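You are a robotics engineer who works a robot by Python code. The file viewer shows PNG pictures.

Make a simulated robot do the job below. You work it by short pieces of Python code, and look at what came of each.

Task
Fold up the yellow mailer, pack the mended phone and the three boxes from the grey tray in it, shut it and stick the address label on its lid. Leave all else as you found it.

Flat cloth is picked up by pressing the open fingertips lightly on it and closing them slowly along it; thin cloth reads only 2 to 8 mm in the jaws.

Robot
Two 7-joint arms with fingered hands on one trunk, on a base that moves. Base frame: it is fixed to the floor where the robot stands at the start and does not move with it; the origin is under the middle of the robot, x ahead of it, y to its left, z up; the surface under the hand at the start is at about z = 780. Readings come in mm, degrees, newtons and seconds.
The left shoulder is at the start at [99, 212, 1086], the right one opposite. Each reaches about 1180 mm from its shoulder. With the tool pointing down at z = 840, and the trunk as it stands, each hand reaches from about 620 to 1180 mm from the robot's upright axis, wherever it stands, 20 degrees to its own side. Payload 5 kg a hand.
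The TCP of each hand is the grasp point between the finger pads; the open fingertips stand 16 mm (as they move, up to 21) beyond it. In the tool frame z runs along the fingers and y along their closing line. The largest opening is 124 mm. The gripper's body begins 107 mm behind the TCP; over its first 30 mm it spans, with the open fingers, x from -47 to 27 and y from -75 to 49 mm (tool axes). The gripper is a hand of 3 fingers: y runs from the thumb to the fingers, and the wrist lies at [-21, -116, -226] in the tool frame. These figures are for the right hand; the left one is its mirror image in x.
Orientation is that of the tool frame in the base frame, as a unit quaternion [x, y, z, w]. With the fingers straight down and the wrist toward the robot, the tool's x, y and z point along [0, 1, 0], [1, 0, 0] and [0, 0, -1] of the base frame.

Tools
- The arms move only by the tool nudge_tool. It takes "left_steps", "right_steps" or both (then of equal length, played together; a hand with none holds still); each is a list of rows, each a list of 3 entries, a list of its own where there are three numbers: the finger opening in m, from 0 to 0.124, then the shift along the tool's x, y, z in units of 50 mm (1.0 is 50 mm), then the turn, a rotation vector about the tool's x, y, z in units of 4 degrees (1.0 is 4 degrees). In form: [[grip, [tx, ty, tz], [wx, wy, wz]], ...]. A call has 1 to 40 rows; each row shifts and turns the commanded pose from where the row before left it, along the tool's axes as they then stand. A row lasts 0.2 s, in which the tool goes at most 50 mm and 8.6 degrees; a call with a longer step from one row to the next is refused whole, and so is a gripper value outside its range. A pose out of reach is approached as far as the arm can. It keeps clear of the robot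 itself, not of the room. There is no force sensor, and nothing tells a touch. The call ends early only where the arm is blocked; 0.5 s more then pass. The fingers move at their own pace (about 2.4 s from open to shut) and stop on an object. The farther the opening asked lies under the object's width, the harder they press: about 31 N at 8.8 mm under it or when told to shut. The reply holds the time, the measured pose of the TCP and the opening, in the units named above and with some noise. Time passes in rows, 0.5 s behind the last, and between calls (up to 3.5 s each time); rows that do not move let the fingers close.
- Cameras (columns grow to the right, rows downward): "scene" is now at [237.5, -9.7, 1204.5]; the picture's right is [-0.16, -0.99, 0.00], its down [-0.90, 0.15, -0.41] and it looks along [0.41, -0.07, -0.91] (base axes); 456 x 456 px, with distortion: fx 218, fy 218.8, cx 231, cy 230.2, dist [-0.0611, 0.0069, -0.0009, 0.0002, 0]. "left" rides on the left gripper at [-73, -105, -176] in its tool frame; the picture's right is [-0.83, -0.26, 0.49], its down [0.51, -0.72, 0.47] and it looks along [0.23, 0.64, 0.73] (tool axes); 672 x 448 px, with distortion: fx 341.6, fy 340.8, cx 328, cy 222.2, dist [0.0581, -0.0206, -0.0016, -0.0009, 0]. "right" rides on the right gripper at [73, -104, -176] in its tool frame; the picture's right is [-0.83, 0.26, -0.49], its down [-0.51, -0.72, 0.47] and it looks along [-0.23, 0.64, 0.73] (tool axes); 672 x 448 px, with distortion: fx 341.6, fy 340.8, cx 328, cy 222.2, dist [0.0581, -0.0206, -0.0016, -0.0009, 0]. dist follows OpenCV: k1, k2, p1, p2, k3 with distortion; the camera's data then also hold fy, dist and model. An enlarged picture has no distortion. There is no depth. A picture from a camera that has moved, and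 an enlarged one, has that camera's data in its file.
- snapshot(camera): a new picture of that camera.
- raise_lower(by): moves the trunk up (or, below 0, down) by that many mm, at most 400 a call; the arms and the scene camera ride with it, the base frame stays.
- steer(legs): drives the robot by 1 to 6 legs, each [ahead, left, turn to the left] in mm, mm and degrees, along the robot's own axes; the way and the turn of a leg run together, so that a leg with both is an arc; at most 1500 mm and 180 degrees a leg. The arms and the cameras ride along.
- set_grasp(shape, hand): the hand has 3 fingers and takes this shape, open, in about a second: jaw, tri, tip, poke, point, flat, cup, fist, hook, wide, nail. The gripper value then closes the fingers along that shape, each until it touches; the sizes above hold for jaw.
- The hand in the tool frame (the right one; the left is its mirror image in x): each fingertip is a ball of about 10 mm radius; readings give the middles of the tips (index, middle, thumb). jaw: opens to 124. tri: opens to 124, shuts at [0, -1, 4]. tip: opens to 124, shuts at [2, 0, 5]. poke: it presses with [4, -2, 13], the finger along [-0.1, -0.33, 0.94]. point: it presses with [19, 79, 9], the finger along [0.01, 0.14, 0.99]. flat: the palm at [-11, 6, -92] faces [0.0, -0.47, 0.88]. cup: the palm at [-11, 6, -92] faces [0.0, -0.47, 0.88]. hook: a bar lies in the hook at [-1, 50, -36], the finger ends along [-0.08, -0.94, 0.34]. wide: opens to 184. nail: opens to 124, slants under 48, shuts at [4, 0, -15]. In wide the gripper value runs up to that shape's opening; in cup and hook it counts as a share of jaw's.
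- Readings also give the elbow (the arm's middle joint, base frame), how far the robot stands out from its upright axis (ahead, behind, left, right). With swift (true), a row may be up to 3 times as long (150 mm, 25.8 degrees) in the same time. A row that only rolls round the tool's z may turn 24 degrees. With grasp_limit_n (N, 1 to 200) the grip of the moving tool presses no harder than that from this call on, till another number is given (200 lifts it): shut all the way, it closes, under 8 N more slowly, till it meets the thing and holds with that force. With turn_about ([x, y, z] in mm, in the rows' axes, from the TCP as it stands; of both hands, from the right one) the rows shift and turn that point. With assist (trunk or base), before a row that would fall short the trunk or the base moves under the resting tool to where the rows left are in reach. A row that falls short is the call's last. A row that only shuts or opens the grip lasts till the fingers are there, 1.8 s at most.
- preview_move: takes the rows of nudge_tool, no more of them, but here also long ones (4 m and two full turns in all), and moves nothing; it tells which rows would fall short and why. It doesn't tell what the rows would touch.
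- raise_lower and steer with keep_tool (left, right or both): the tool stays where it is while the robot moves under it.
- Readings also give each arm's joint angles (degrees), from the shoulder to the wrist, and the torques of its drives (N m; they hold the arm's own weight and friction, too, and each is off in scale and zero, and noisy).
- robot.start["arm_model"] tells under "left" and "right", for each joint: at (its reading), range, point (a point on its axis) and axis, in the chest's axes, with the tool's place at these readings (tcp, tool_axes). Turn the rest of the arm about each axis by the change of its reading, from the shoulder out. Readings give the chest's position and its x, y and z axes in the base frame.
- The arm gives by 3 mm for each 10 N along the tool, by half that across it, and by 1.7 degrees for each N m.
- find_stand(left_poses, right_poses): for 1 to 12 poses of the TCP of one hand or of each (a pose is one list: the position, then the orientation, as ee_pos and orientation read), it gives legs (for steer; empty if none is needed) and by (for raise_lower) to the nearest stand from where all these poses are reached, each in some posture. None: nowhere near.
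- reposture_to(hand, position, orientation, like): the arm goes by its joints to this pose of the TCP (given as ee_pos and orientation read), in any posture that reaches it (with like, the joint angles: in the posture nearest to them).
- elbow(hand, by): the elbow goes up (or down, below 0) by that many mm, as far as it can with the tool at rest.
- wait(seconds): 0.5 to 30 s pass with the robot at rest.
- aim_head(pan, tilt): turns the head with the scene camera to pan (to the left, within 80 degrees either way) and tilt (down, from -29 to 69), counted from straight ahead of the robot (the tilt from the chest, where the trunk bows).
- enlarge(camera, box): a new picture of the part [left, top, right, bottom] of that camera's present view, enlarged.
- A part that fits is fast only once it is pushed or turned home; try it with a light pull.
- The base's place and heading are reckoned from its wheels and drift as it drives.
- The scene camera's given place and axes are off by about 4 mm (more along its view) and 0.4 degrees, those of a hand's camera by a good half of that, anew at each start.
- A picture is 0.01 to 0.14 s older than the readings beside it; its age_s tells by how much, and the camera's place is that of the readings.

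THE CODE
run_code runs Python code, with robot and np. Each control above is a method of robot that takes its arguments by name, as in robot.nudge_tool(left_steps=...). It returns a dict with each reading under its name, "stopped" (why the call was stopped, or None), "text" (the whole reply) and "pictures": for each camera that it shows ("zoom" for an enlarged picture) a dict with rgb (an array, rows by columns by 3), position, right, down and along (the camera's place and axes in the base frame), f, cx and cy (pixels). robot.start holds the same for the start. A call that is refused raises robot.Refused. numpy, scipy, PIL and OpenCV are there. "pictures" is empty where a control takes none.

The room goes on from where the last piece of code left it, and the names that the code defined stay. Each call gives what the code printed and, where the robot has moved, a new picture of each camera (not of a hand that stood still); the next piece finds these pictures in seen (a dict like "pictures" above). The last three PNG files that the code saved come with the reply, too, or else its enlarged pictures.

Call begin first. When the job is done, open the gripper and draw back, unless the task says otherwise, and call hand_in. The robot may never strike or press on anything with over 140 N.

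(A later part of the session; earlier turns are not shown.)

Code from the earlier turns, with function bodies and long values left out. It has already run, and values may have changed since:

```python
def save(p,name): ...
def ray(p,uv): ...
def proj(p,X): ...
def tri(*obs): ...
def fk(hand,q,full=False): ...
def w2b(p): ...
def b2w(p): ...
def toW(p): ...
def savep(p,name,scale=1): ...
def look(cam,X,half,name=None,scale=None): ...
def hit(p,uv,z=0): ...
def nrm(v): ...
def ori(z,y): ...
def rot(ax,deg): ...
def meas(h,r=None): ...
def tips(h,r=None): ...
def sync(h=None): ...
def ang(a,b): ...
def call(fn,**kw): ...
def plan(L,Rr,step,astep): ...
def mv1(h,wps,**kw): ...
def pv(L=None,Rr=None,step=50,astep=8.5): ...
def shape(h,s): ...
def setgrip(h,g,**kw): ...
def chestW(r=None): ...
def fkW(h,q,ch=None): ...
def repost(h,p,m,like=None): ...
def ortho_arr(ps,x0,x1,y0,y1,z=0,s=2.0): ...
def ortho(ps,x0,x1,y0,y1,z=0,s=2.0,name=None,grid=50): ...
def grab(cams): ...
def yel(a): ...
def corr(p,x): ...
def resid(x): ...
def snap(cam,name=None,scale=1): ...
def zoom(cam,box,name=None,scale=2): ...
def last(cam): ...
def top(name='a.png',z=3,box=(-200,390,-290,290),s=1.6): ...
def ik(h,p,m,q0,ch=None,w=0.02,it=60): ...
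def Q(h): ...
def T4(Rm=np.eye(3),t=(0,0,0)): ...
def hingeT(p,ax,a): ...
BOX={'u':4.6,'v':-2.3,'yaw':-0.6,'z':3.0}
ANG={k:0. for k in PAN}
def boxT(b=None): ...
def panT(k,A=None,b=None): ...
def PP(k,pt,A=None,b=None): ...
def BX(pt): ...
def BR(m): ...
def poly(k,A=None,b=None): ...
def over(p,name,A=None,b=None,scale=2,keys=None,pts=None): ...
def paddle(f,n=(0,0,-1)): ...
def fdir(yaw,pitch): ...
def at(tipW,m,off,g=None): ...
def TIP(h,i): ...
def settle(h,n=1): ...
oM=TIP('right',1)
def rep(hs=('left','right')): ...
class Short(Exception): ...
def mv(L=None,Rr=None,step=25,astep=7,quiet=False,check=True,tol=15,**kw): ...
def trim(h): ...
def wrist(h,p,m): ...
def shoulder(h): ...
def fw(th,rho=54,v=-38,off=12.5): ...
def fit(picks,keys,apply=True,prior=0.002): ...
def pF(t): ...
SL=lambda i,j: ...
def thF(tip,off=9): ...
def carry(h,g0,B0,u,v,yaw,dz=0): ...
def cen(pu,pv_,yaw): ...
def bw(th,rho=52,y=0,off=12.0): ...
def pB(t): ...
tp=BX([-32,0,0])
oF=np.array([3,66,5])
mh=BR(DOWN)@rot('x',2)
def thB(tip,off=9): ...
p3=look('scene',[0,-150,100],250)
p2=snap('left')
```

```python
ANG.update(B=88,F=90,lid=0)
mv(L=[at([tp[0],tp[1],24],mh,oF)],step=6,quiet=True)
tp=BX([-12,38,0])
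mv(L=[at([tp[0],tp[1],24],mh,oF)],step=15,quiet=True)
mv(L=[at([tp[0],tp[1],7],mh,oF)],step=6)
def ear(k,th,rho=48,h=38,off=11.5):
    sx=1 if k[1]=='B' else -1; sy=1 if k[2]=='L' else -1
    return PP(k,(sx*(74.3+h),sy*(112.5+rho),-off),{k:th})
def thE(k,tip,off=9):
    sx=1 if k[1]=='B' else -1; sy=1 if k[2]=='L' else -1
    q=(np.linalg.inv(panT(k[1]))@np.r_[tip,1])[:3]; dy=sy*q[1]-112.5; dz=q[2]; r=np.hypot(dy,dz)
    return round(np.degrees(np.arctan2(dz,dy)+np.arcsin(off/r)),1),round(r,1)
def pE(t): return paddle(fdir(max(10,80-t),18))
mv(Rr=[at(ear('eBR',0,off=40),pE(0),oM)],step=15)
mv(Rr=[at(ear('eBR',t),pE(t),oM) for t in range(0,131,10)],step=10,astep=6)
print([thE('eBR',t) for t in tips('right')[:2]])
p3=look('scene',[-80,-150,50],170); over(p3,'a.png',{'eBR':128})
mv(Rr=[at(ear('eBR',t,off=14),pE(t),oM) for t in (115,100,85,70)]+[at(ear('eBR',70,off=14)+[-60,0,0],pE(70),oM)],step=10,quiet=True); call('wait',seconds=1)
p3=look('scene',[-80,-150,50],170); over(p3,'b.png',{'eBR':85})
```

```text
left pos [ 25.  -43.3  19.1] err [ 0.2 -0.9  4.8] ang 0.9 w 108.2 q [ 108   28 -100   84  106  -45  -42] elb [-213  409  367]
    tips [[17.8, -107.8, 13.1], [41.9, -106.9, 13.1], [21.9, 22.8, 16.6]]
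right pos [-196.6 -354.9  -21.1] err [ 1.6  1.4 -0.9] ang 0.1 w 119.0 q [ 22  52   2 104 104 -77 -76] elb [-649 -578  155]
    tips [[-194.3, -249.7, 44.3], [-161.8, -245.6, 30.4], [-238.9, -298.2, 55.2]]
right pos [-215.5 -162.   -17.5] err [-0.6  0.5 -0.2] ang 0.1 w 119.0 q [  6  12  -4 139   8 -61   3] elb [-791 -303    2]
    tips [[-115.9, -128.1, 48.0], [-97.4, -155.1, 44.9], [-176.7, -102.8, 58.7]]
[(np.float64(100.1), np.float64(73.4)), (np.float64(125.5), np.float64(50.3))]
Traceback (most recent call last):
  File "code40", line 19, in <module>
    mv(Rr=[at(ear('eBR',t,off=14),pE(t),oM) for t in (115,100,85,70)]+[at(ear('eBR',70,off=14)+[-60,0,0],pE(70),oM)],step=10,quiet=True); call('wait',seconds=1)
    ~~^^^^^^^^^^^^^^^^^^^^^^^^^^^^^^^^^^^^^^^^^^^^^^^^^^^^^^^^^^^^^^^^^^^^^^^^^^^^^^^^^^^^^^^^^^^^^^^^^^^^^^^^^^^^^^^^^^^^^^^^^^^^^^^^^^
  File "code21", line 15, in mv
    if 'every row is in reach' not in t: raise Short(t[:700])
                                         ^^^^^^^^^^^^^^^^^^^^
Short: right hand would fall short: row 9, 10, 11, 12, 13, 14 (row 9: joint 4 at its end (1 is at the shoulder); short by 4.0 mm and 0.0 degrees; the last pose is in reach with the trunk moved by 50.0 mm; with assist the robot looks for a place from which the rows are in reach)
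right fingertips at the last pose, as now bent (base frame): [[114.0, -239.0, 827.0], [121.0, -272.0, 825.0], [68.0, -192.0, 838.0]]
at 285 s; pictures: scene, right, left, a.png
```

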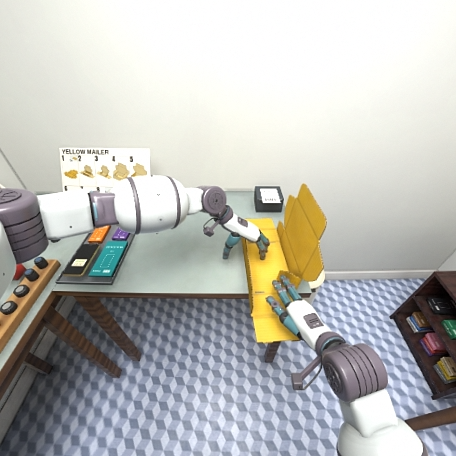

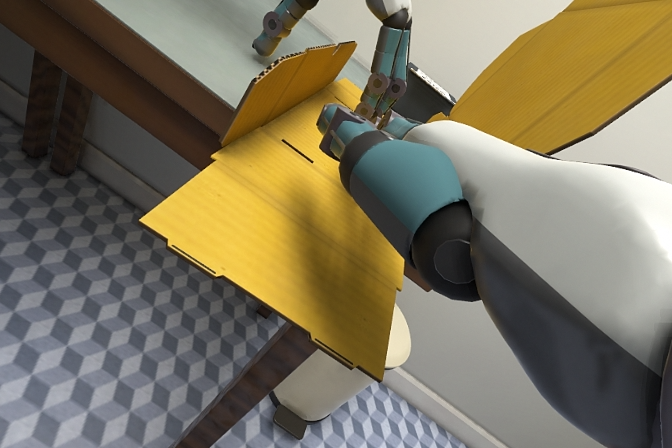

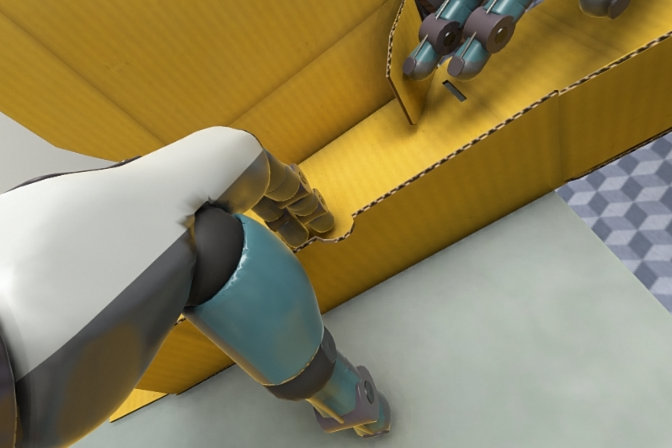

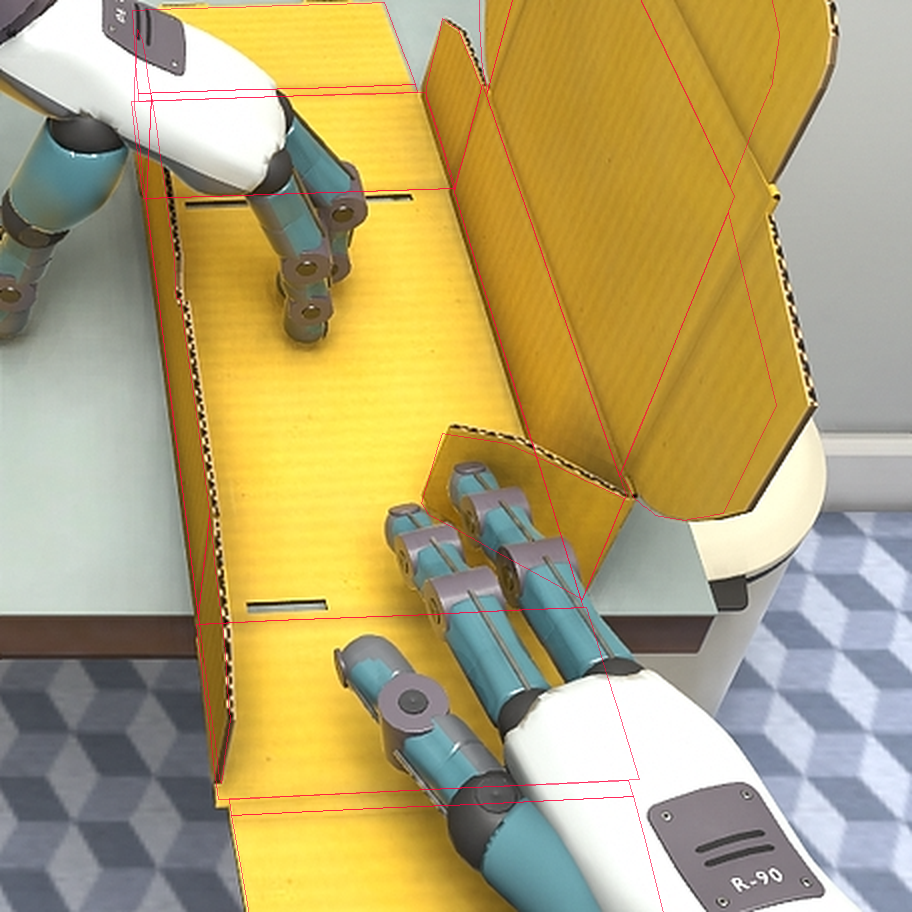

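```python
m2=paddle(fdir(25,6))
mv(Rr=[at(ear('eBR',110,off=14),paddle(fdir(15,12)),oM),at(ear('eBR',90,off=14),m2,oM),at(ear('eBR',70,off=16),m2,oM),at(ear('eBR',70,off=16)+[-35,0,0],m2,oM)],step=10); call('wait',seconds=1)
p3=look('scene',[-80,-150,50],170); over(p3,'b.png',{'eBR':85})
```

```text
right pos [-285.1 -192.   -40.7] err [-1.4  1.  -0.1] ang 0.3 w 119.0 q [-12  33   0 136  30 -25  -6] elb [-879 -459  118]
    tips [[-212.4, -140.0, 45.0], [-186.4, -163.1, 45.6], [-278.6, -131.9, 44.0]]
at 288 s; pictures: scene, right, b.png
```

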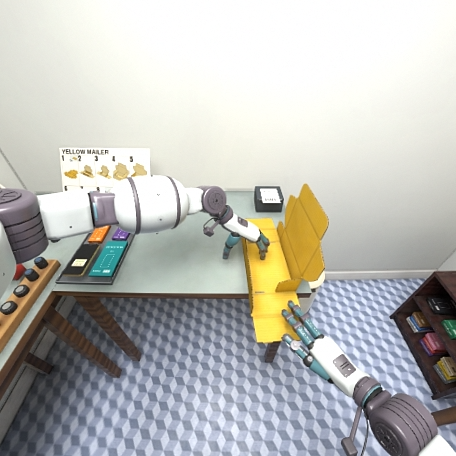

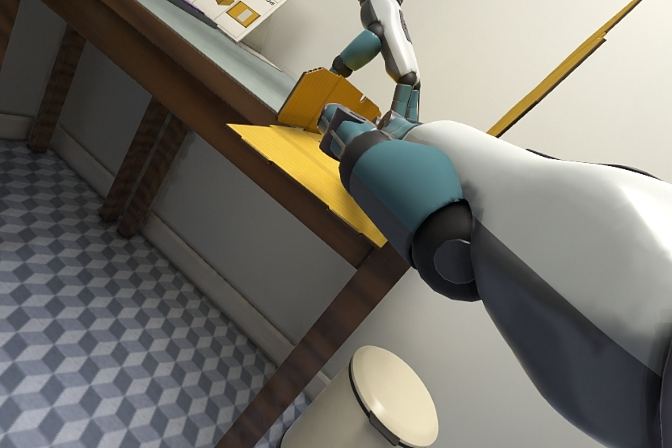

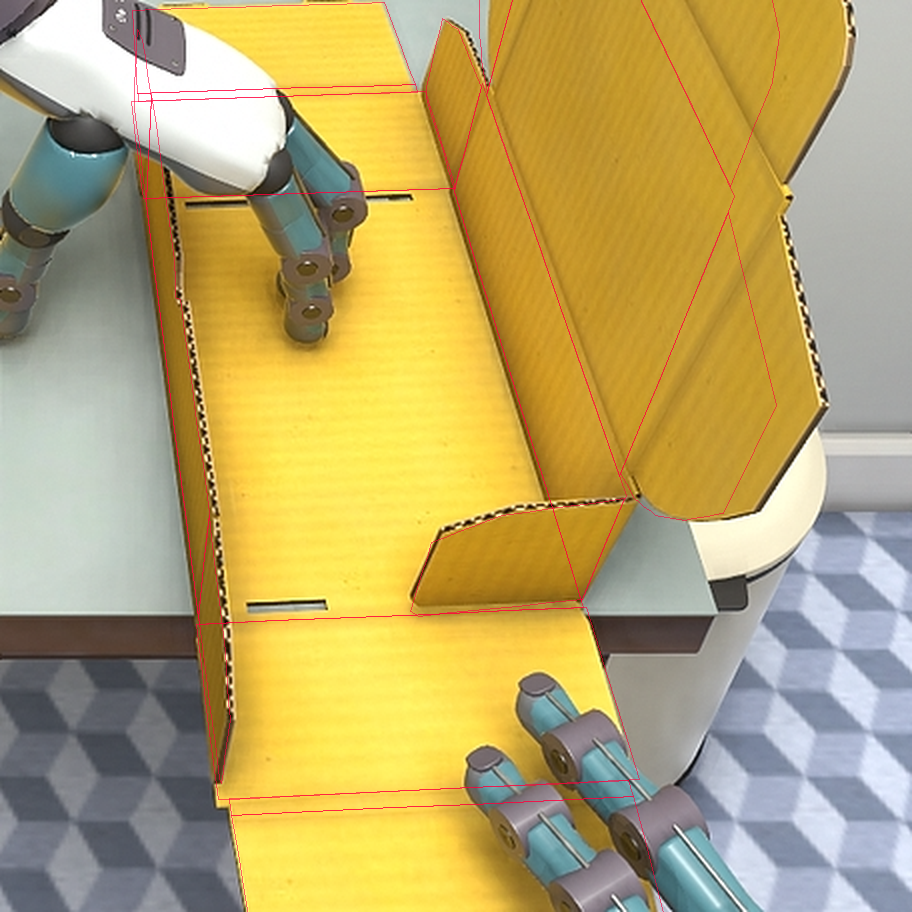

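```python
ANG.update(eBR=85,B=84,lid=-2)
m3=paddle(fdir(-18,10))
mv(Rr=[at([-222,-140,48],paddle(fdir(15,6)),oM),at([-222,-20,48],m3,oM),at(ear('eFR',0,52,off=24),m3,oM)],step=20)
def pE2(t): return paddle(fdir(np.interp(t,[0,50,130],[-18,-15,0]),10))
mv(Rr=[at(ear('eFR',t,50),pE2(t),oM) for t in range(0,131,10)],step=10,astep=6)
print([thE('eFR',t) for t in tips('right')[:2]])
p3=look('scene',[-80,-120,50],170); over(p3,'a.png',{'eFR':128})
```

```text
right pos [-272.    17.5  -35.5] err [ 1.6 -0.1 -0.9] ang 0.3 w 119.0 q [ 13  10 -50 130 -60 -81  59] elb [-747 -259  -15]
    tips [[-177.4, 3.7, 43.3], [-174.3, -31.0, 42.9], [-220.1, 54.9, 46.5]]
right pos [-205.8  -82.8  -35. ] err [-0.3 -1.1 -0.4] ang 0.5 w 119.0 q [ 19  32 -39 134 -32 -65  56] elb [-689 -436   31]
    tips [[-112.3, -67.8, 43.0], [-98.3, -98.8, 45.1], [-168.9, -31.5, 47.6]]
[(np.float64(148.3), np.float64(19.3)), (np.float64(124.9), np.float64(53.2))]
at 298 s; pictures: scene, right, a.png
```

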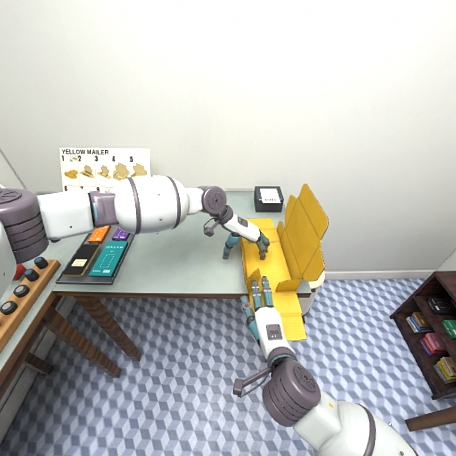

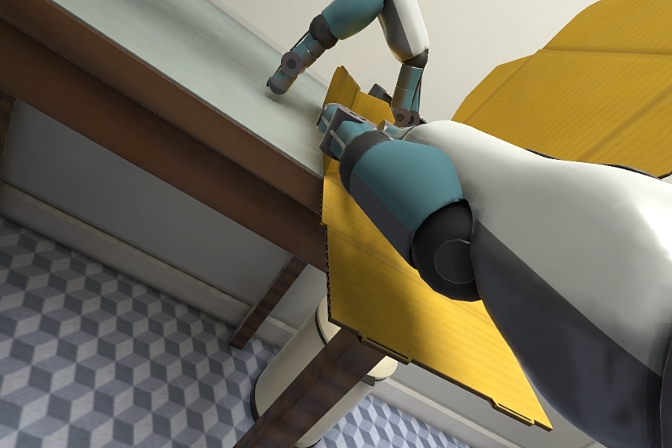

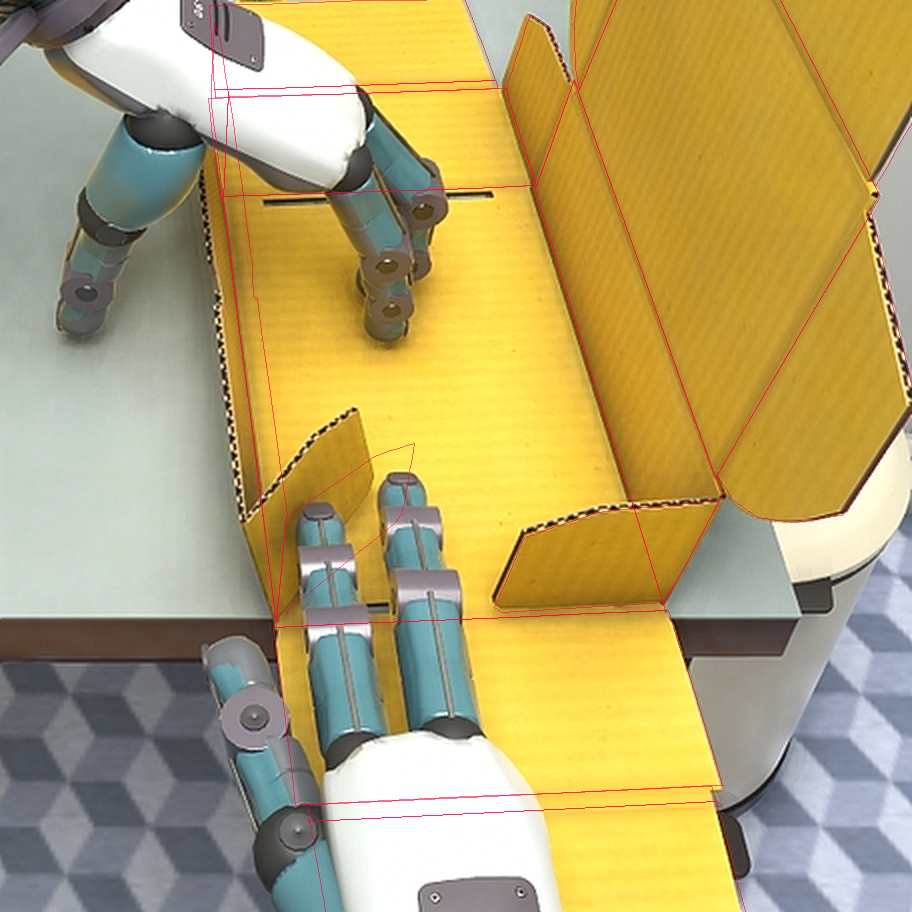

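```python
m4=pE2(130); t0=ear('eFR',130,50)
mv(Rr=[at(t0+[-30,-8,0],m4,oM),at(t0+[-85,-8,0],m4,oM)],step=10); call('wait',seconds=1)
p3=look('scene',[-80,-120,50],170); over(p3,'a.png',{'eFR':88})
p2=snap('left'); over(p2,'b.png',{'eFR':88},scale=1.5)
```

```text
right pos [-291.   -88.9  -36.3] err [-0.5  0.8 -1.7] ang 0.2 w 0.1 q [  8  35 -41 140 -41 -65  59] elb [-765 -453   60]
    tips [[-198.3, -72.2, 38.4], [-183.5, -104.0, 42.3], [-253.8, -37.2, 46.0]]
at 302 s; pictures: scene, right, a.png, b.png
```

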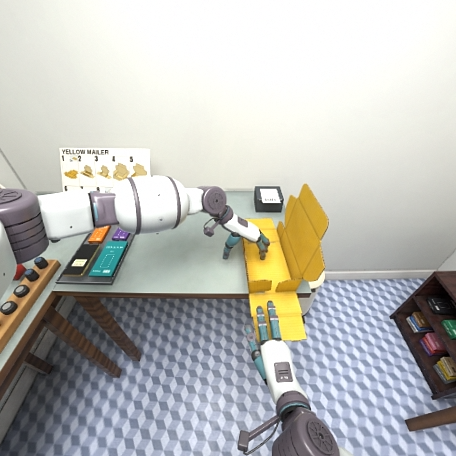

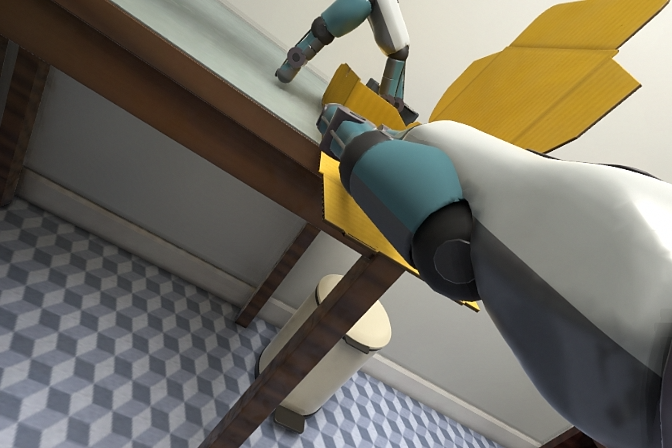

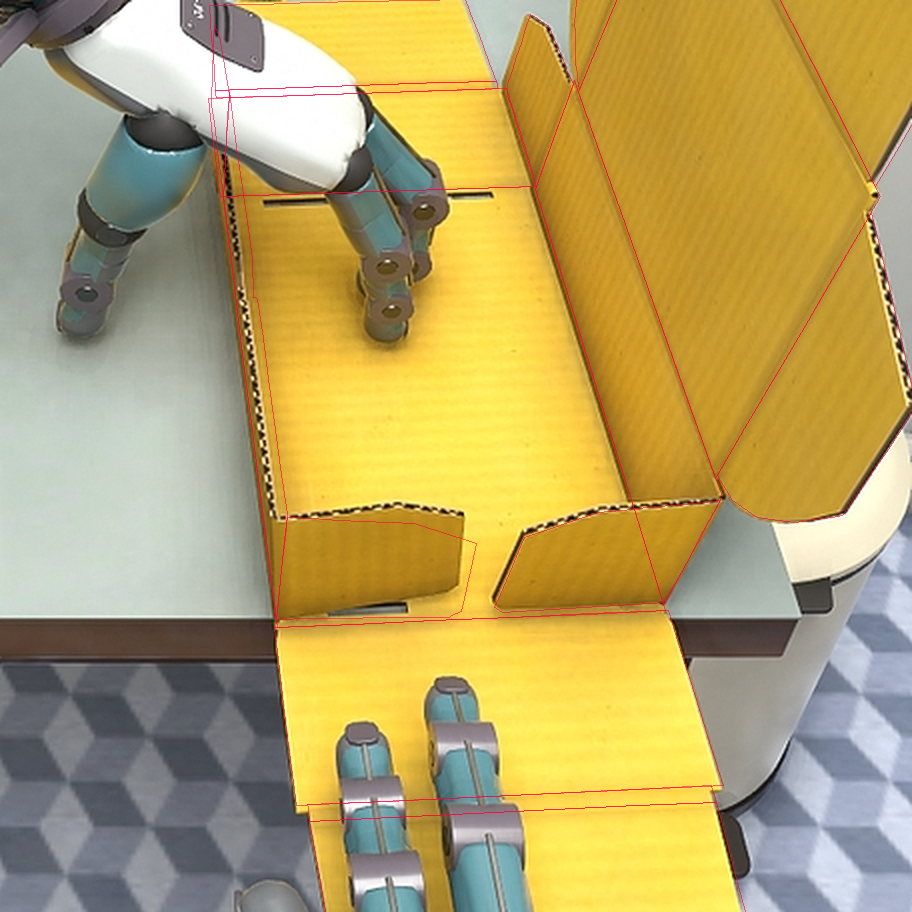

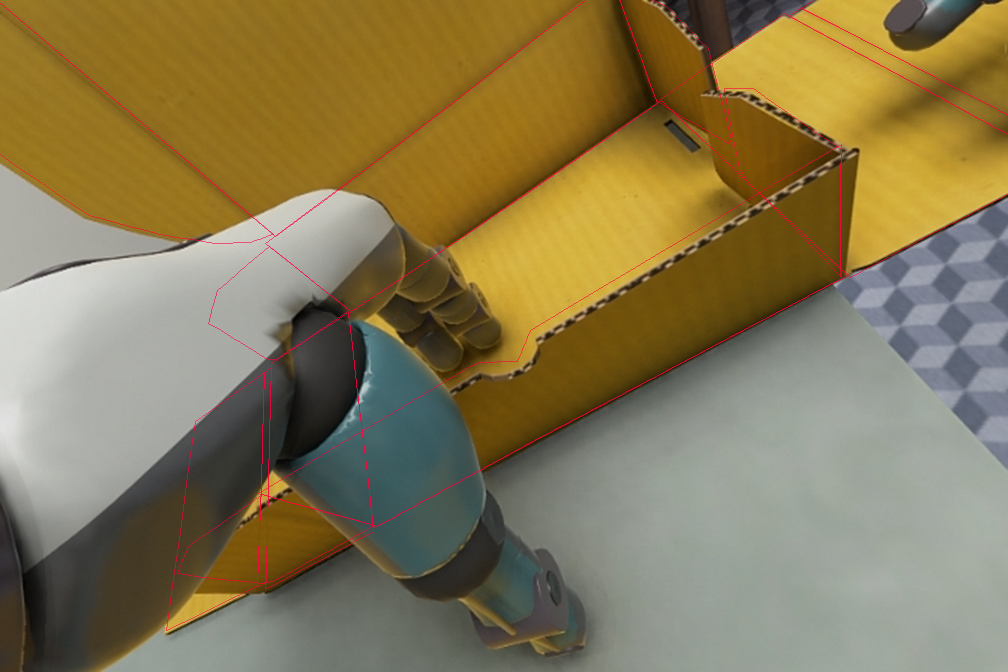

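```python
ANG.update(eFR=94,F=86)
def ow(sd,ph,rho=50,x=12,off=11.5):
    g=1 if sd=='L' else -1
    return PP('o'+sd,(x,g*(115+rho),-off),{'o'+sd:ph})
def pS(p): return paddle(fdir(BOX['yaw']+90+5,p))
w=[at([-190,-310,45],pS(5),oM),at([-190,-310,-30],pS(-8),oM),at(ow('R',0,off=30),pS(-8),oM)]
mv(Rr=w,step=20)
mv(Rr=[at(ow('R',t),pS(np.interp(t,[0,40,90],[-8,-4,5])),oM) for t in range(0,61,10)],step=8)
p3=look('scene',[-100,-120,50],170); over(p3,'a.png',{'oR':60})
mv(Rr=[at(ow('R',t),pS(np.interp(t,[0,40,90],[-8,-4,5])),oM) for t in (70,80,90)],step=6)
p3=look('scene',[-100,-120,50],170); over(p3,'b.png',{'oR':90})
p2=snap('left'); over(p2,'c.png',{'oR':90},scale=1.5)
```

```text
right pos [-252.2 -135.5 -134. ] err [-0.4 -0.3 -1.9] ang 0.3 w 0.1 q [ -4  28 -24 120 -81 -25  95] elb [-849 -413   66]
    tips [[-188.6, -111.7, -33.1], [-172.7, -141.0, -26.3], [-248.3, -83.0, -44.3]]
right pos [-249.8 -135.7  -55.3] err [ 0.3  0.6 -2.1] ang 0.2 w 0.1 q [  1  39 -29 134 -47 -40  68] elb [-796 -488   94]
    tips [[-173.8, -110.0, 36.1], [-156.4, -138.7, 46.6], [-234.8, -81.9, 32.5]]
right pos [-235.7 -136.1  -32.9] err [-0.5  0.4 -1.2] ang 0.3 w 0.1 q [  8  42 -31 137 -33 -49  60] elb [-750 -507   92]
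    tips [[-151.8, -109.5, 51.0], [-134.9, -137.1, 56.5], [-212.7, -81.2, 52.4]]
at 312 s; pictures: scene, right, a.png, b.png, c.png
```

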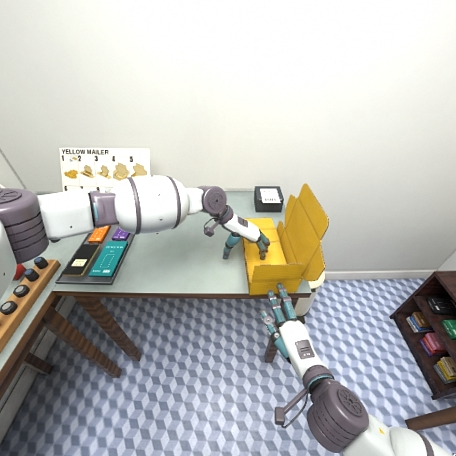

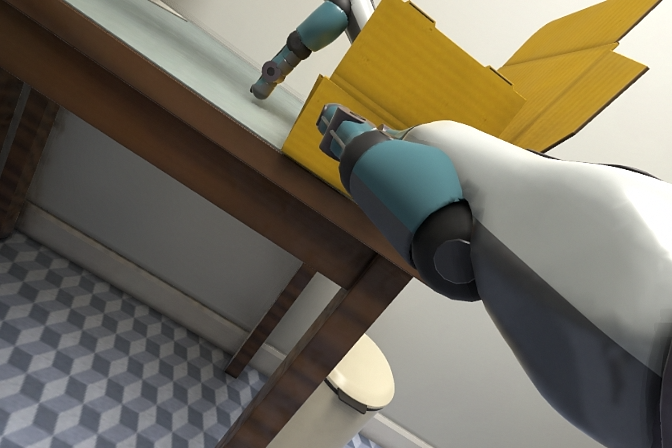

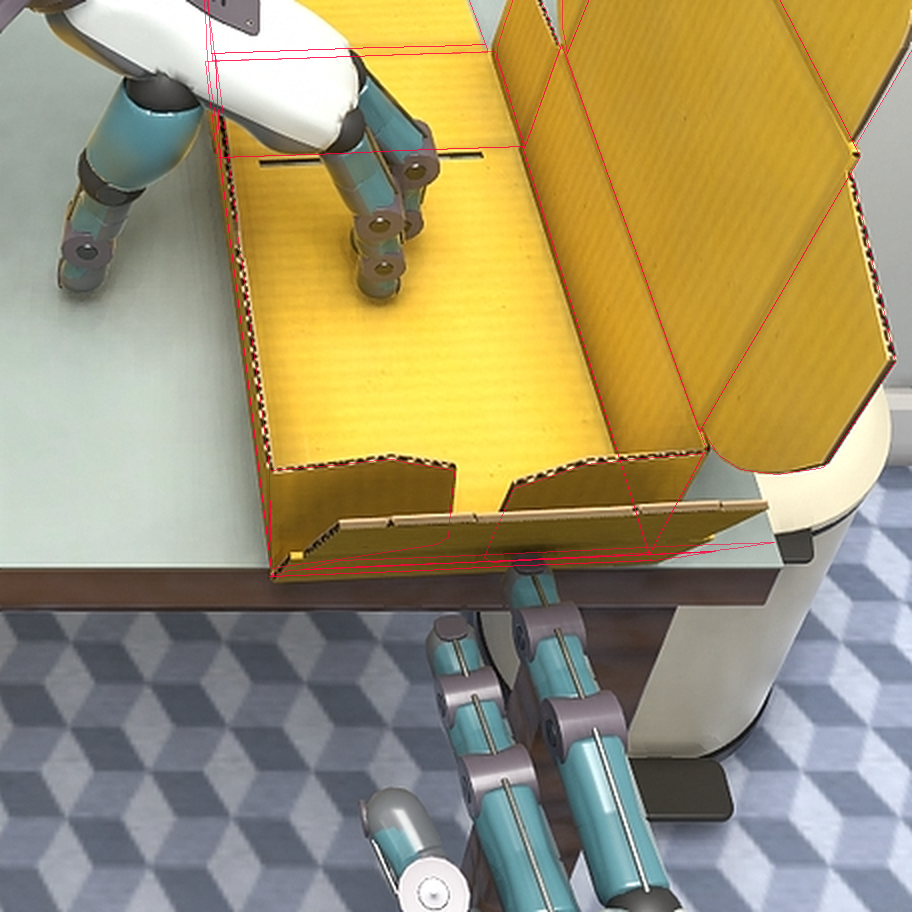

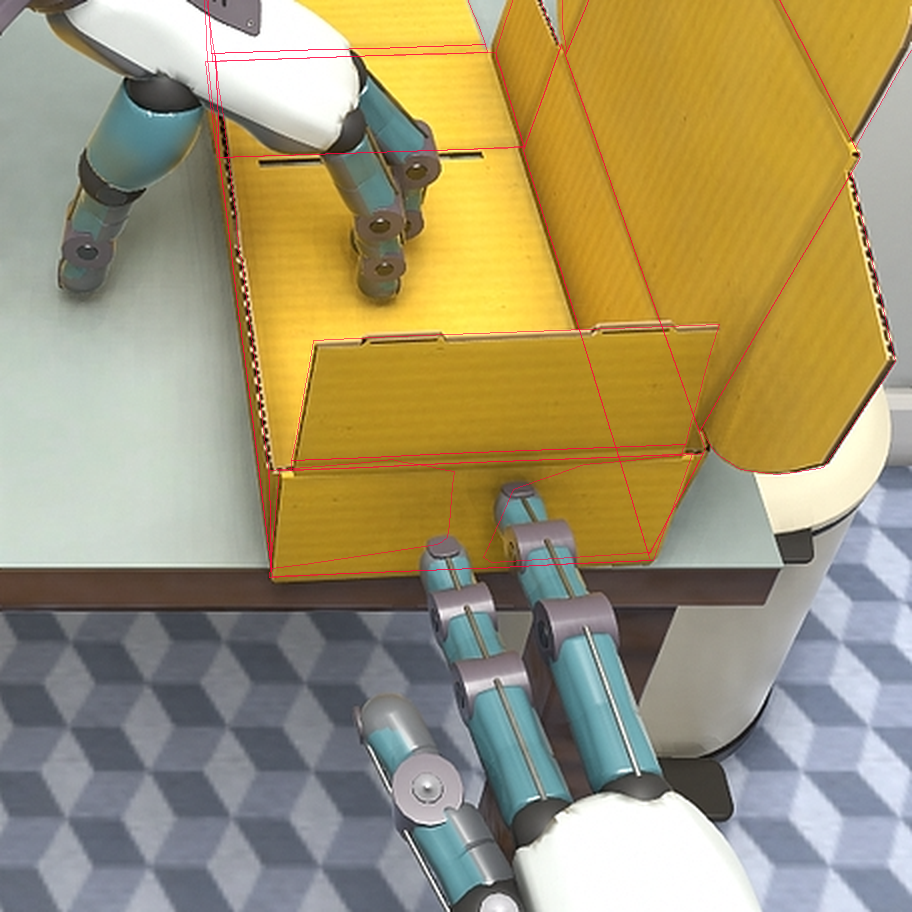

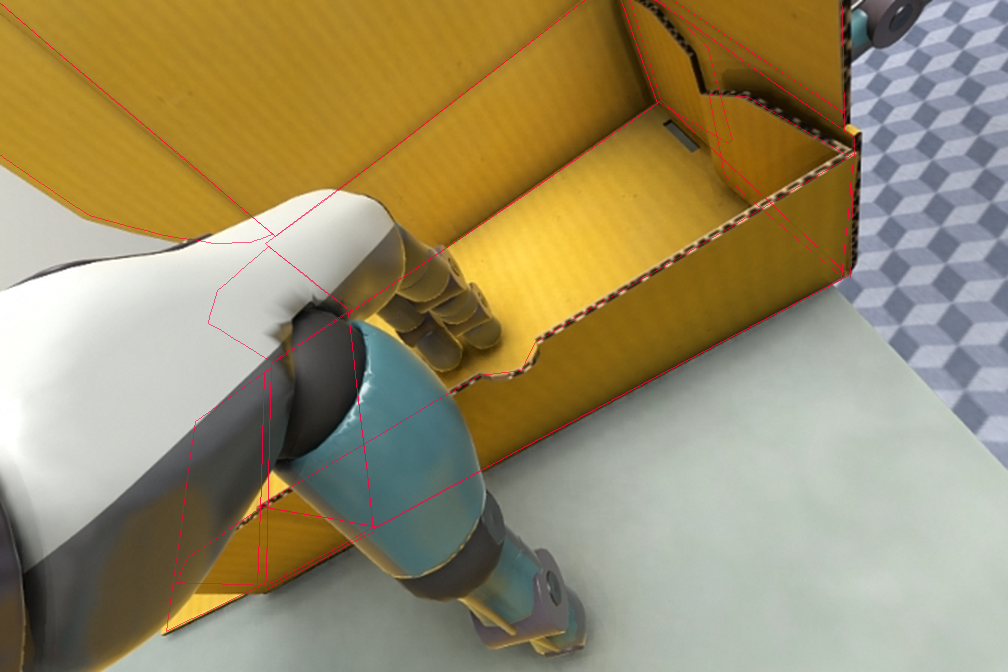

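```python
def iw(sd,ps,r=46,x=12,off=11.5,ph=90):
    g=1 if sd=='L' else -1
    return PP('i'+sd,(x,g*(191+r),-off),{'o'+sd:ph,'s'+sd:ps/2,'i'+sd:ps/2})
def pI(ps): return pS(np.interp(ps,[0,45,110],[3,12,32]))
mv(Rr=[at(iw('R',0,off=14),pI(0),oM)],step=8,quiet=True)
mv(Rr=[at(iw('R',t),pI(t),oM) for t in range(10,61,10)],step=8)
p2=snap('left'); over(p2,'a.png',{'oR':90,'sR':30,'iR':30},scale=1.5)
mv(Rr=[at(iw('R',t),pI(t),oM) for t in range(70,111,10)],step=8)
p3=look('scene',[-100,-120,50],170); over(p3,'b.png',{'oR':90,'sR':55,'iR':55})
p2=snap('left'); over(p2,'c.png',{'oR':90,'sR':55,'iR':55},scale=1.5)
```

```text
Traceback (most recent call last):
  File "code45", line 6, in <module>
    mv(Rr=[at(iw('R',0,off=14),pI(0),oM)],step=8,quiet=True)
    ~~^^^^^^^^^^^^^^^^^^^^^^^^^^^^^^^^^^^^^^^^^^^^^^^^^^^^^^
  File "code21", line 15, in mv
    if 'every row is in reach' not in t: raise Short(t[:700])
                                         ^^^^^^^^^^^^^^^^^^^^
Short: right hand would fall short: row 9 (row 9: joint 4 at its end (1 is at the shoulder); short by 6.0 mm and 0.0 degrees; the last pose is in reach with the trunk moved by 50.0 mm; with assist the robot looks for a place from which the rows are in reach)
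right fingertips at the last pose, as now bent (base frame): [[191.0, -245.0, 901.0], [195.0, -278.0, 909.0], [146.0, -195.0, 902.0]]
at 312 s; pictures: scene
```

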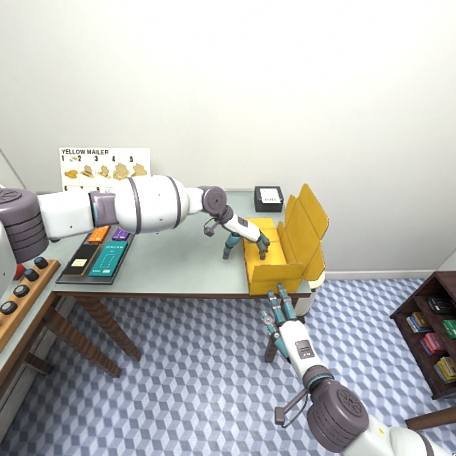

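```python
def pI(ps): return pS(np.interp(ps,[0,45,110],[-6,4,27]))
mv(Rr=[at(iw('R',0,off=14),pI(0),oM)],step=8,quiet=True)
mv(Rr=[at(iw('R',t),pI(t),oM) for t in range(10,61,10)],step=8)
p2=snap('left'); over(p2,'a.png',{'oR':90,'sR':30,'iR':30},scale=1.5)
mv(Rr=[at(iw('R',t),pI(t),oM) for t in range(70,111,10)],step=8)
p3=look('scene',[-100,-120,50],170); over(p3,'b.png',{'oR':90,'sR':55,'iR':55})
p2=snap('left'); over(p2,'c.png',{'oR':90,'sR':55,'iR':55},scale=1.5)
```

```text
right pos [-193.9 -134.8   34.7] err [-1.2  0.6  0.4] ang 0.6 w 0.1 q [ 21  44 -32 142 -15 -62  52] elb [-664 -519   94]
    tips [[-104.9, -106.8, 112.8], [-87.5, -135.4, 113.3], [-165.2, -79.0, 117.7]]
right pos [-196.6 -135.4   31.2] err [-0.2  1.7  0.4] ang 0.4 w 0.1 q [ 33  43 -33 141   8 -80  46] elb [-587 -518   94]
    tips [[-88.2, -105.0, 77.4], [-70.2, -133.9, 76.2], [-144.3, -76.8, 99.4]]
at 318 s; pictures: scene, right, a.png, b.png, c.png
```

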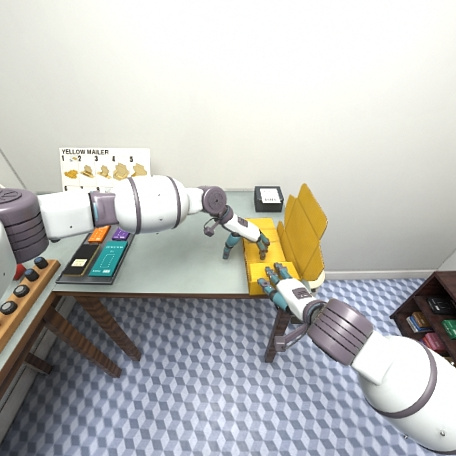

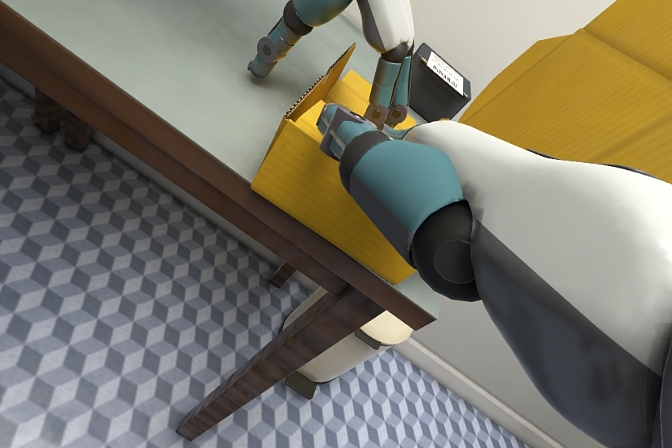

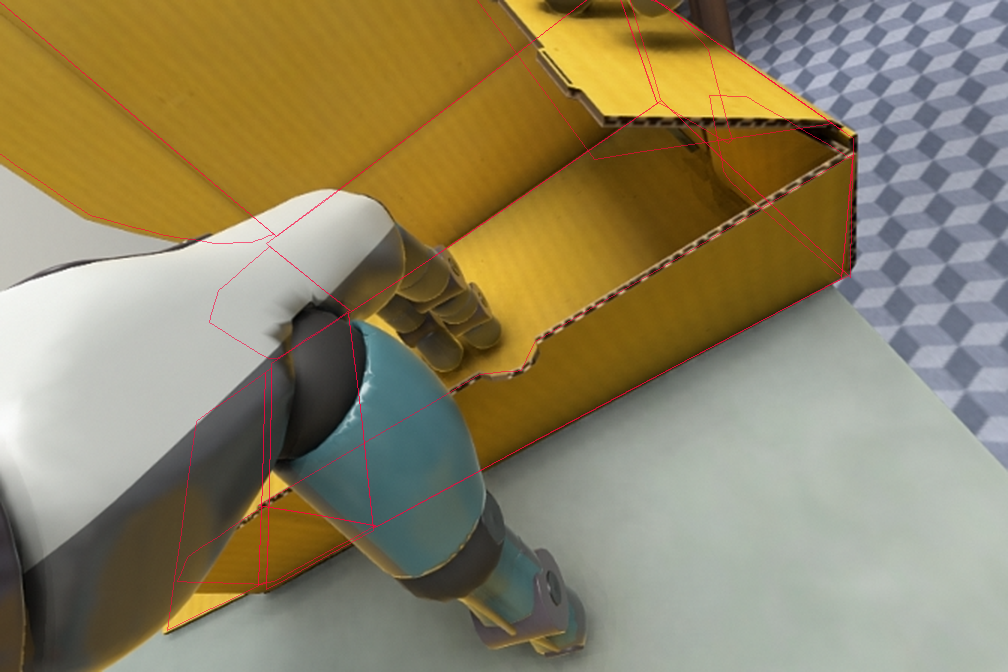

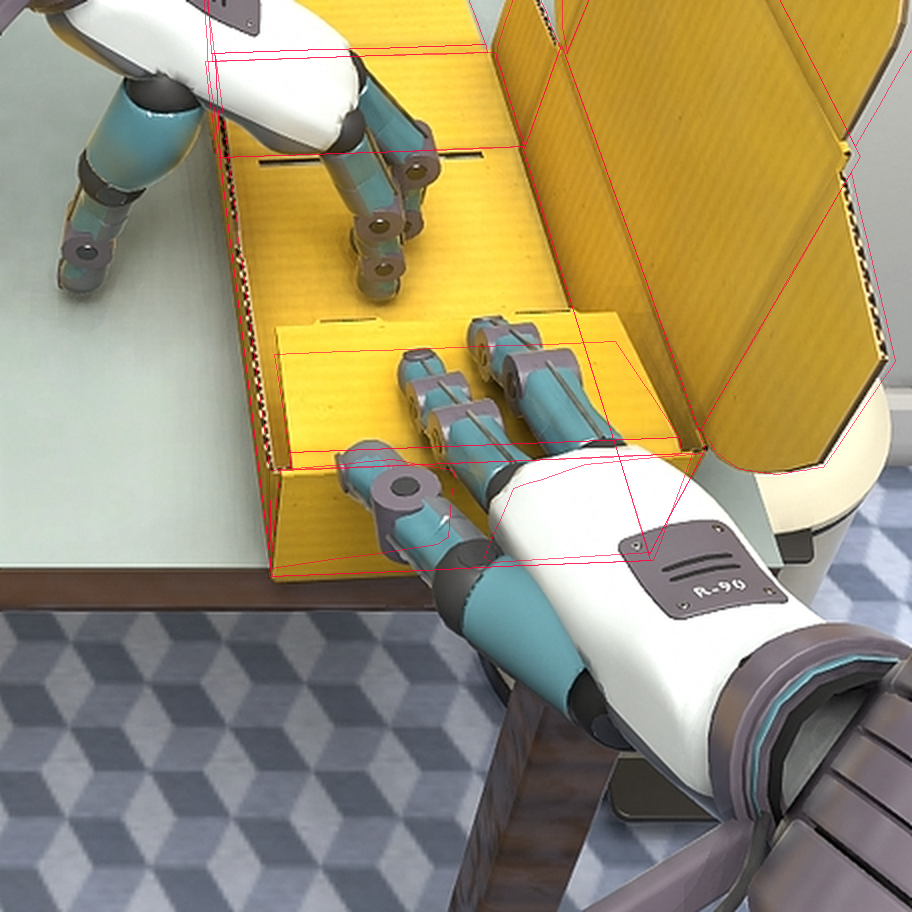

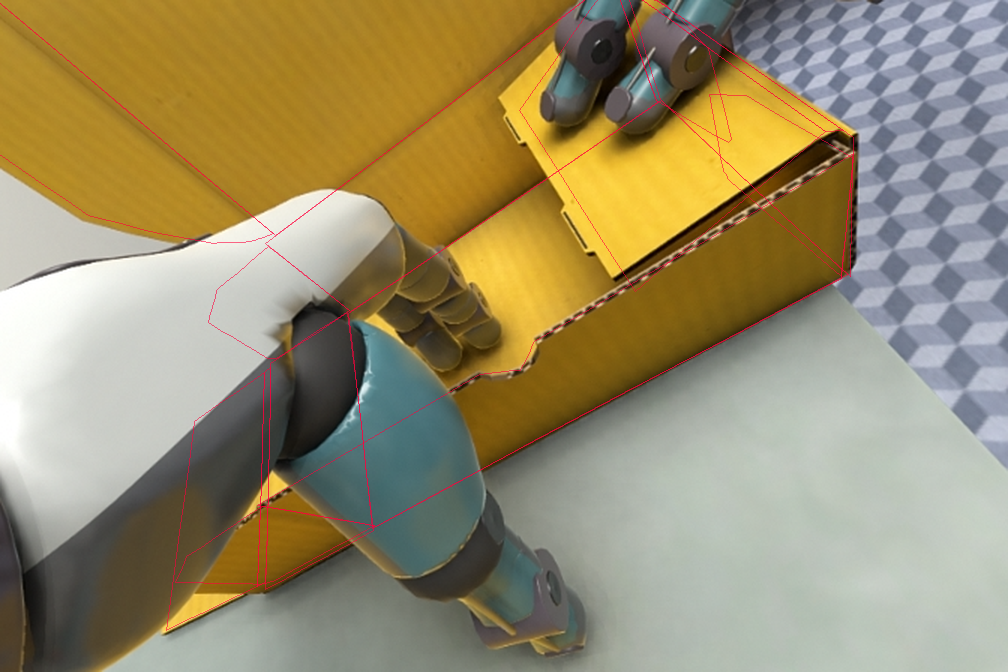

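```python
def iw(sd,ps,r=46,x=12,off=11.5,ph=90):
    g=1 if sd=='L' else -1; s1=min(90,ps*0.8)
    return PP('i'+sd,(x,g*(191+r),-off),{'o'+sd:ph,'s'+sd:s1,'i'+sd:ps-s1})
def pI(ps): return pS(np.interp(ps,[0,45,110,140],[-6,4,27,55]))
mv(Rr=[at(iw('R',t,r=44),pI(t),oM) for t in (120,130,140)],step=6,astep=4)
p2=snap('left'); over(p2,'a.png',{'oR':90,'sR':90,'iR':45},scale=1.5)
mv(Rr=[at(iw('R',t,r=44,off=13),pI(t),oM) for t in (125,110,90,70)]+[at(iw('R',70,r=44,off=13)+[-10,0,35],pI(90),oM),at([-100,-150,190],pS(55),oM)],step=10,astep=6)
call('wait',seconds=1)
p3=look('scene',[-100,-120,50],170); over(p3,'b.png',{'oR':60,'sR':60,'iR':30})
p2=snap('left'); over(p2,'c.png',{'oR':60,'sR':60,'iR':30},scale=1.5)
```

```text
right pos [-209.6 -136.7   70.2] err [0.8 1.4 0.3] ang 0.7 w 0.1 q [  53   38  -34  134   40 -110   46] elb [-461 -485  110]
    tips [[-89.8, -104.2, 60.9], [-75.8, -134.6, 51.6], [-132.5, -74.8, 102.6]]
Traceback (most recent call last):
  File "code47", line 8, in <module>
    mv(Rr=[at(iw('R',t,r=44,off=13),pI(t),oM) for t in (125,110,90,70)]+[at(iw('R',70,r=44,off=13)+[-10,0,35],pI(90),oM),at([-100,-150,190],pS(55),oM)],step=10,astep=6)
    ~~^^^^^^^^^^^^^^^^^^^^^^^^^^^^^^^^^^^^^^^^^^^^^^^^^^^^^^^^^^^^^^^^^^^^^^^^^^^^^^^^^^^^^^^^^^^^^^^^^^^^^^^^^^^^^^^^^^^^^^^^^^^^^^^^^^^^^^^^^^^^^^^^^^^^^^^^^^^^^^^^^^
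  File "code21", line 15, in mv
    if 'every row is in reach' not in t: raise Short(t[:700])
                                         ^^^^^^^^^^^^^^^^^^^^
Short: right hand would fall short: row 13, 14, 15, 16, 17, 18, 19, 20, 21, 22, 23, 24, 25, 26, 27, 28, 29, 30 (row 13: joint 4 at its end (1 is at the shoulder); short by 10.0 mm and 1.0 degrees; another posture of the arm reaches the last pose; with assist the robot looks for a place from which the rows are in reach)
right fingertips at the last pose, as now bent (base frame): [[225.0, -271.0, 980.0], [226.0, -304.0, 970.0], [198.0, -227.0, 1022.0]]
at 321 s; pictures: scene, right, a.png
```

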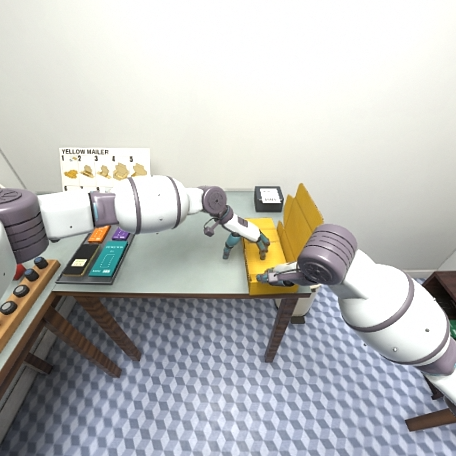

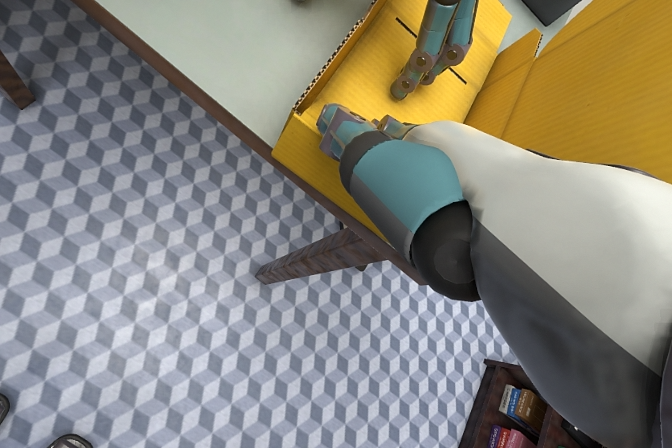

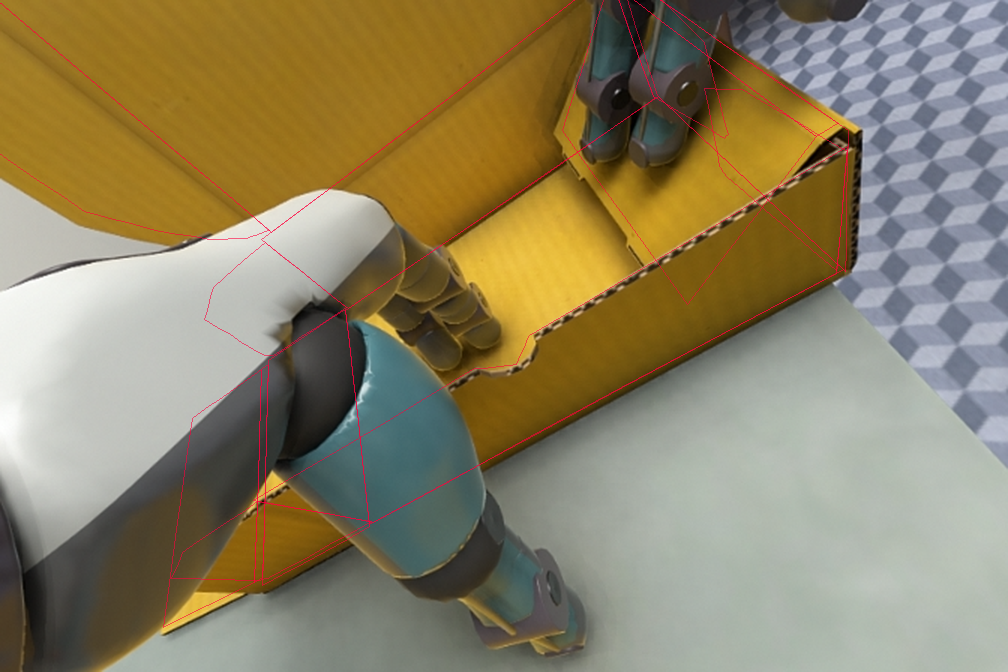

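```python
def mp(p,y=15): return paddle(fdir(y,p))
w=[at(iw('R',t,r=44,off=13),mp(p_,10),oM) for t,p_ in ((125,48),(110,46),(90,46),(70,46))]+[at([-85,-145,150],mp(50,22),oM),at([-85,-145,175],mp(55,25),oM)]
pv(Rr=w,step=20)
```

```text
every row is in reach
right fingertips at the last pose, as now bent (base frame): [[231.0, -273.0, 965.0], [242.0, -304.0, 955.0], [192.0, -240.0, 1007.0]]
at 321 s; pictures: scene
```

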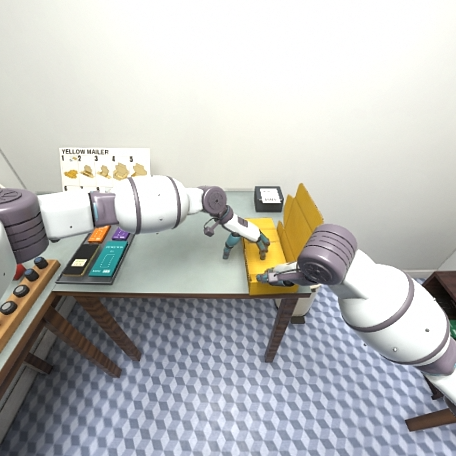

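```python
mv(Rr=w,step=10,astep=6)
call('wait',seconds=1)
p3=look('scene',[-100,-120,50],170); over(p3,'b.png',{'oR':60,'sR':60,'iR':20})
p2=snap('left'); over(p2,'c.png',{'oR':60,'sR':60,'iR':20},scale=1.5)
```

```text
right pos [-209.  -186.5  195.5] err [ 0.7  0.5 -1.2] ang 0.3 w 0.1 q [  73   53  -38  135   68 -103   38] elb [-416 -573  255]
    tips [[-105.7, -119.9, 184.4], [-83.0, -144.7, 175.0], [-154.4, -103.8, 227.3]]
at 326 s; pictures: scene, right, b.png, c.png
```

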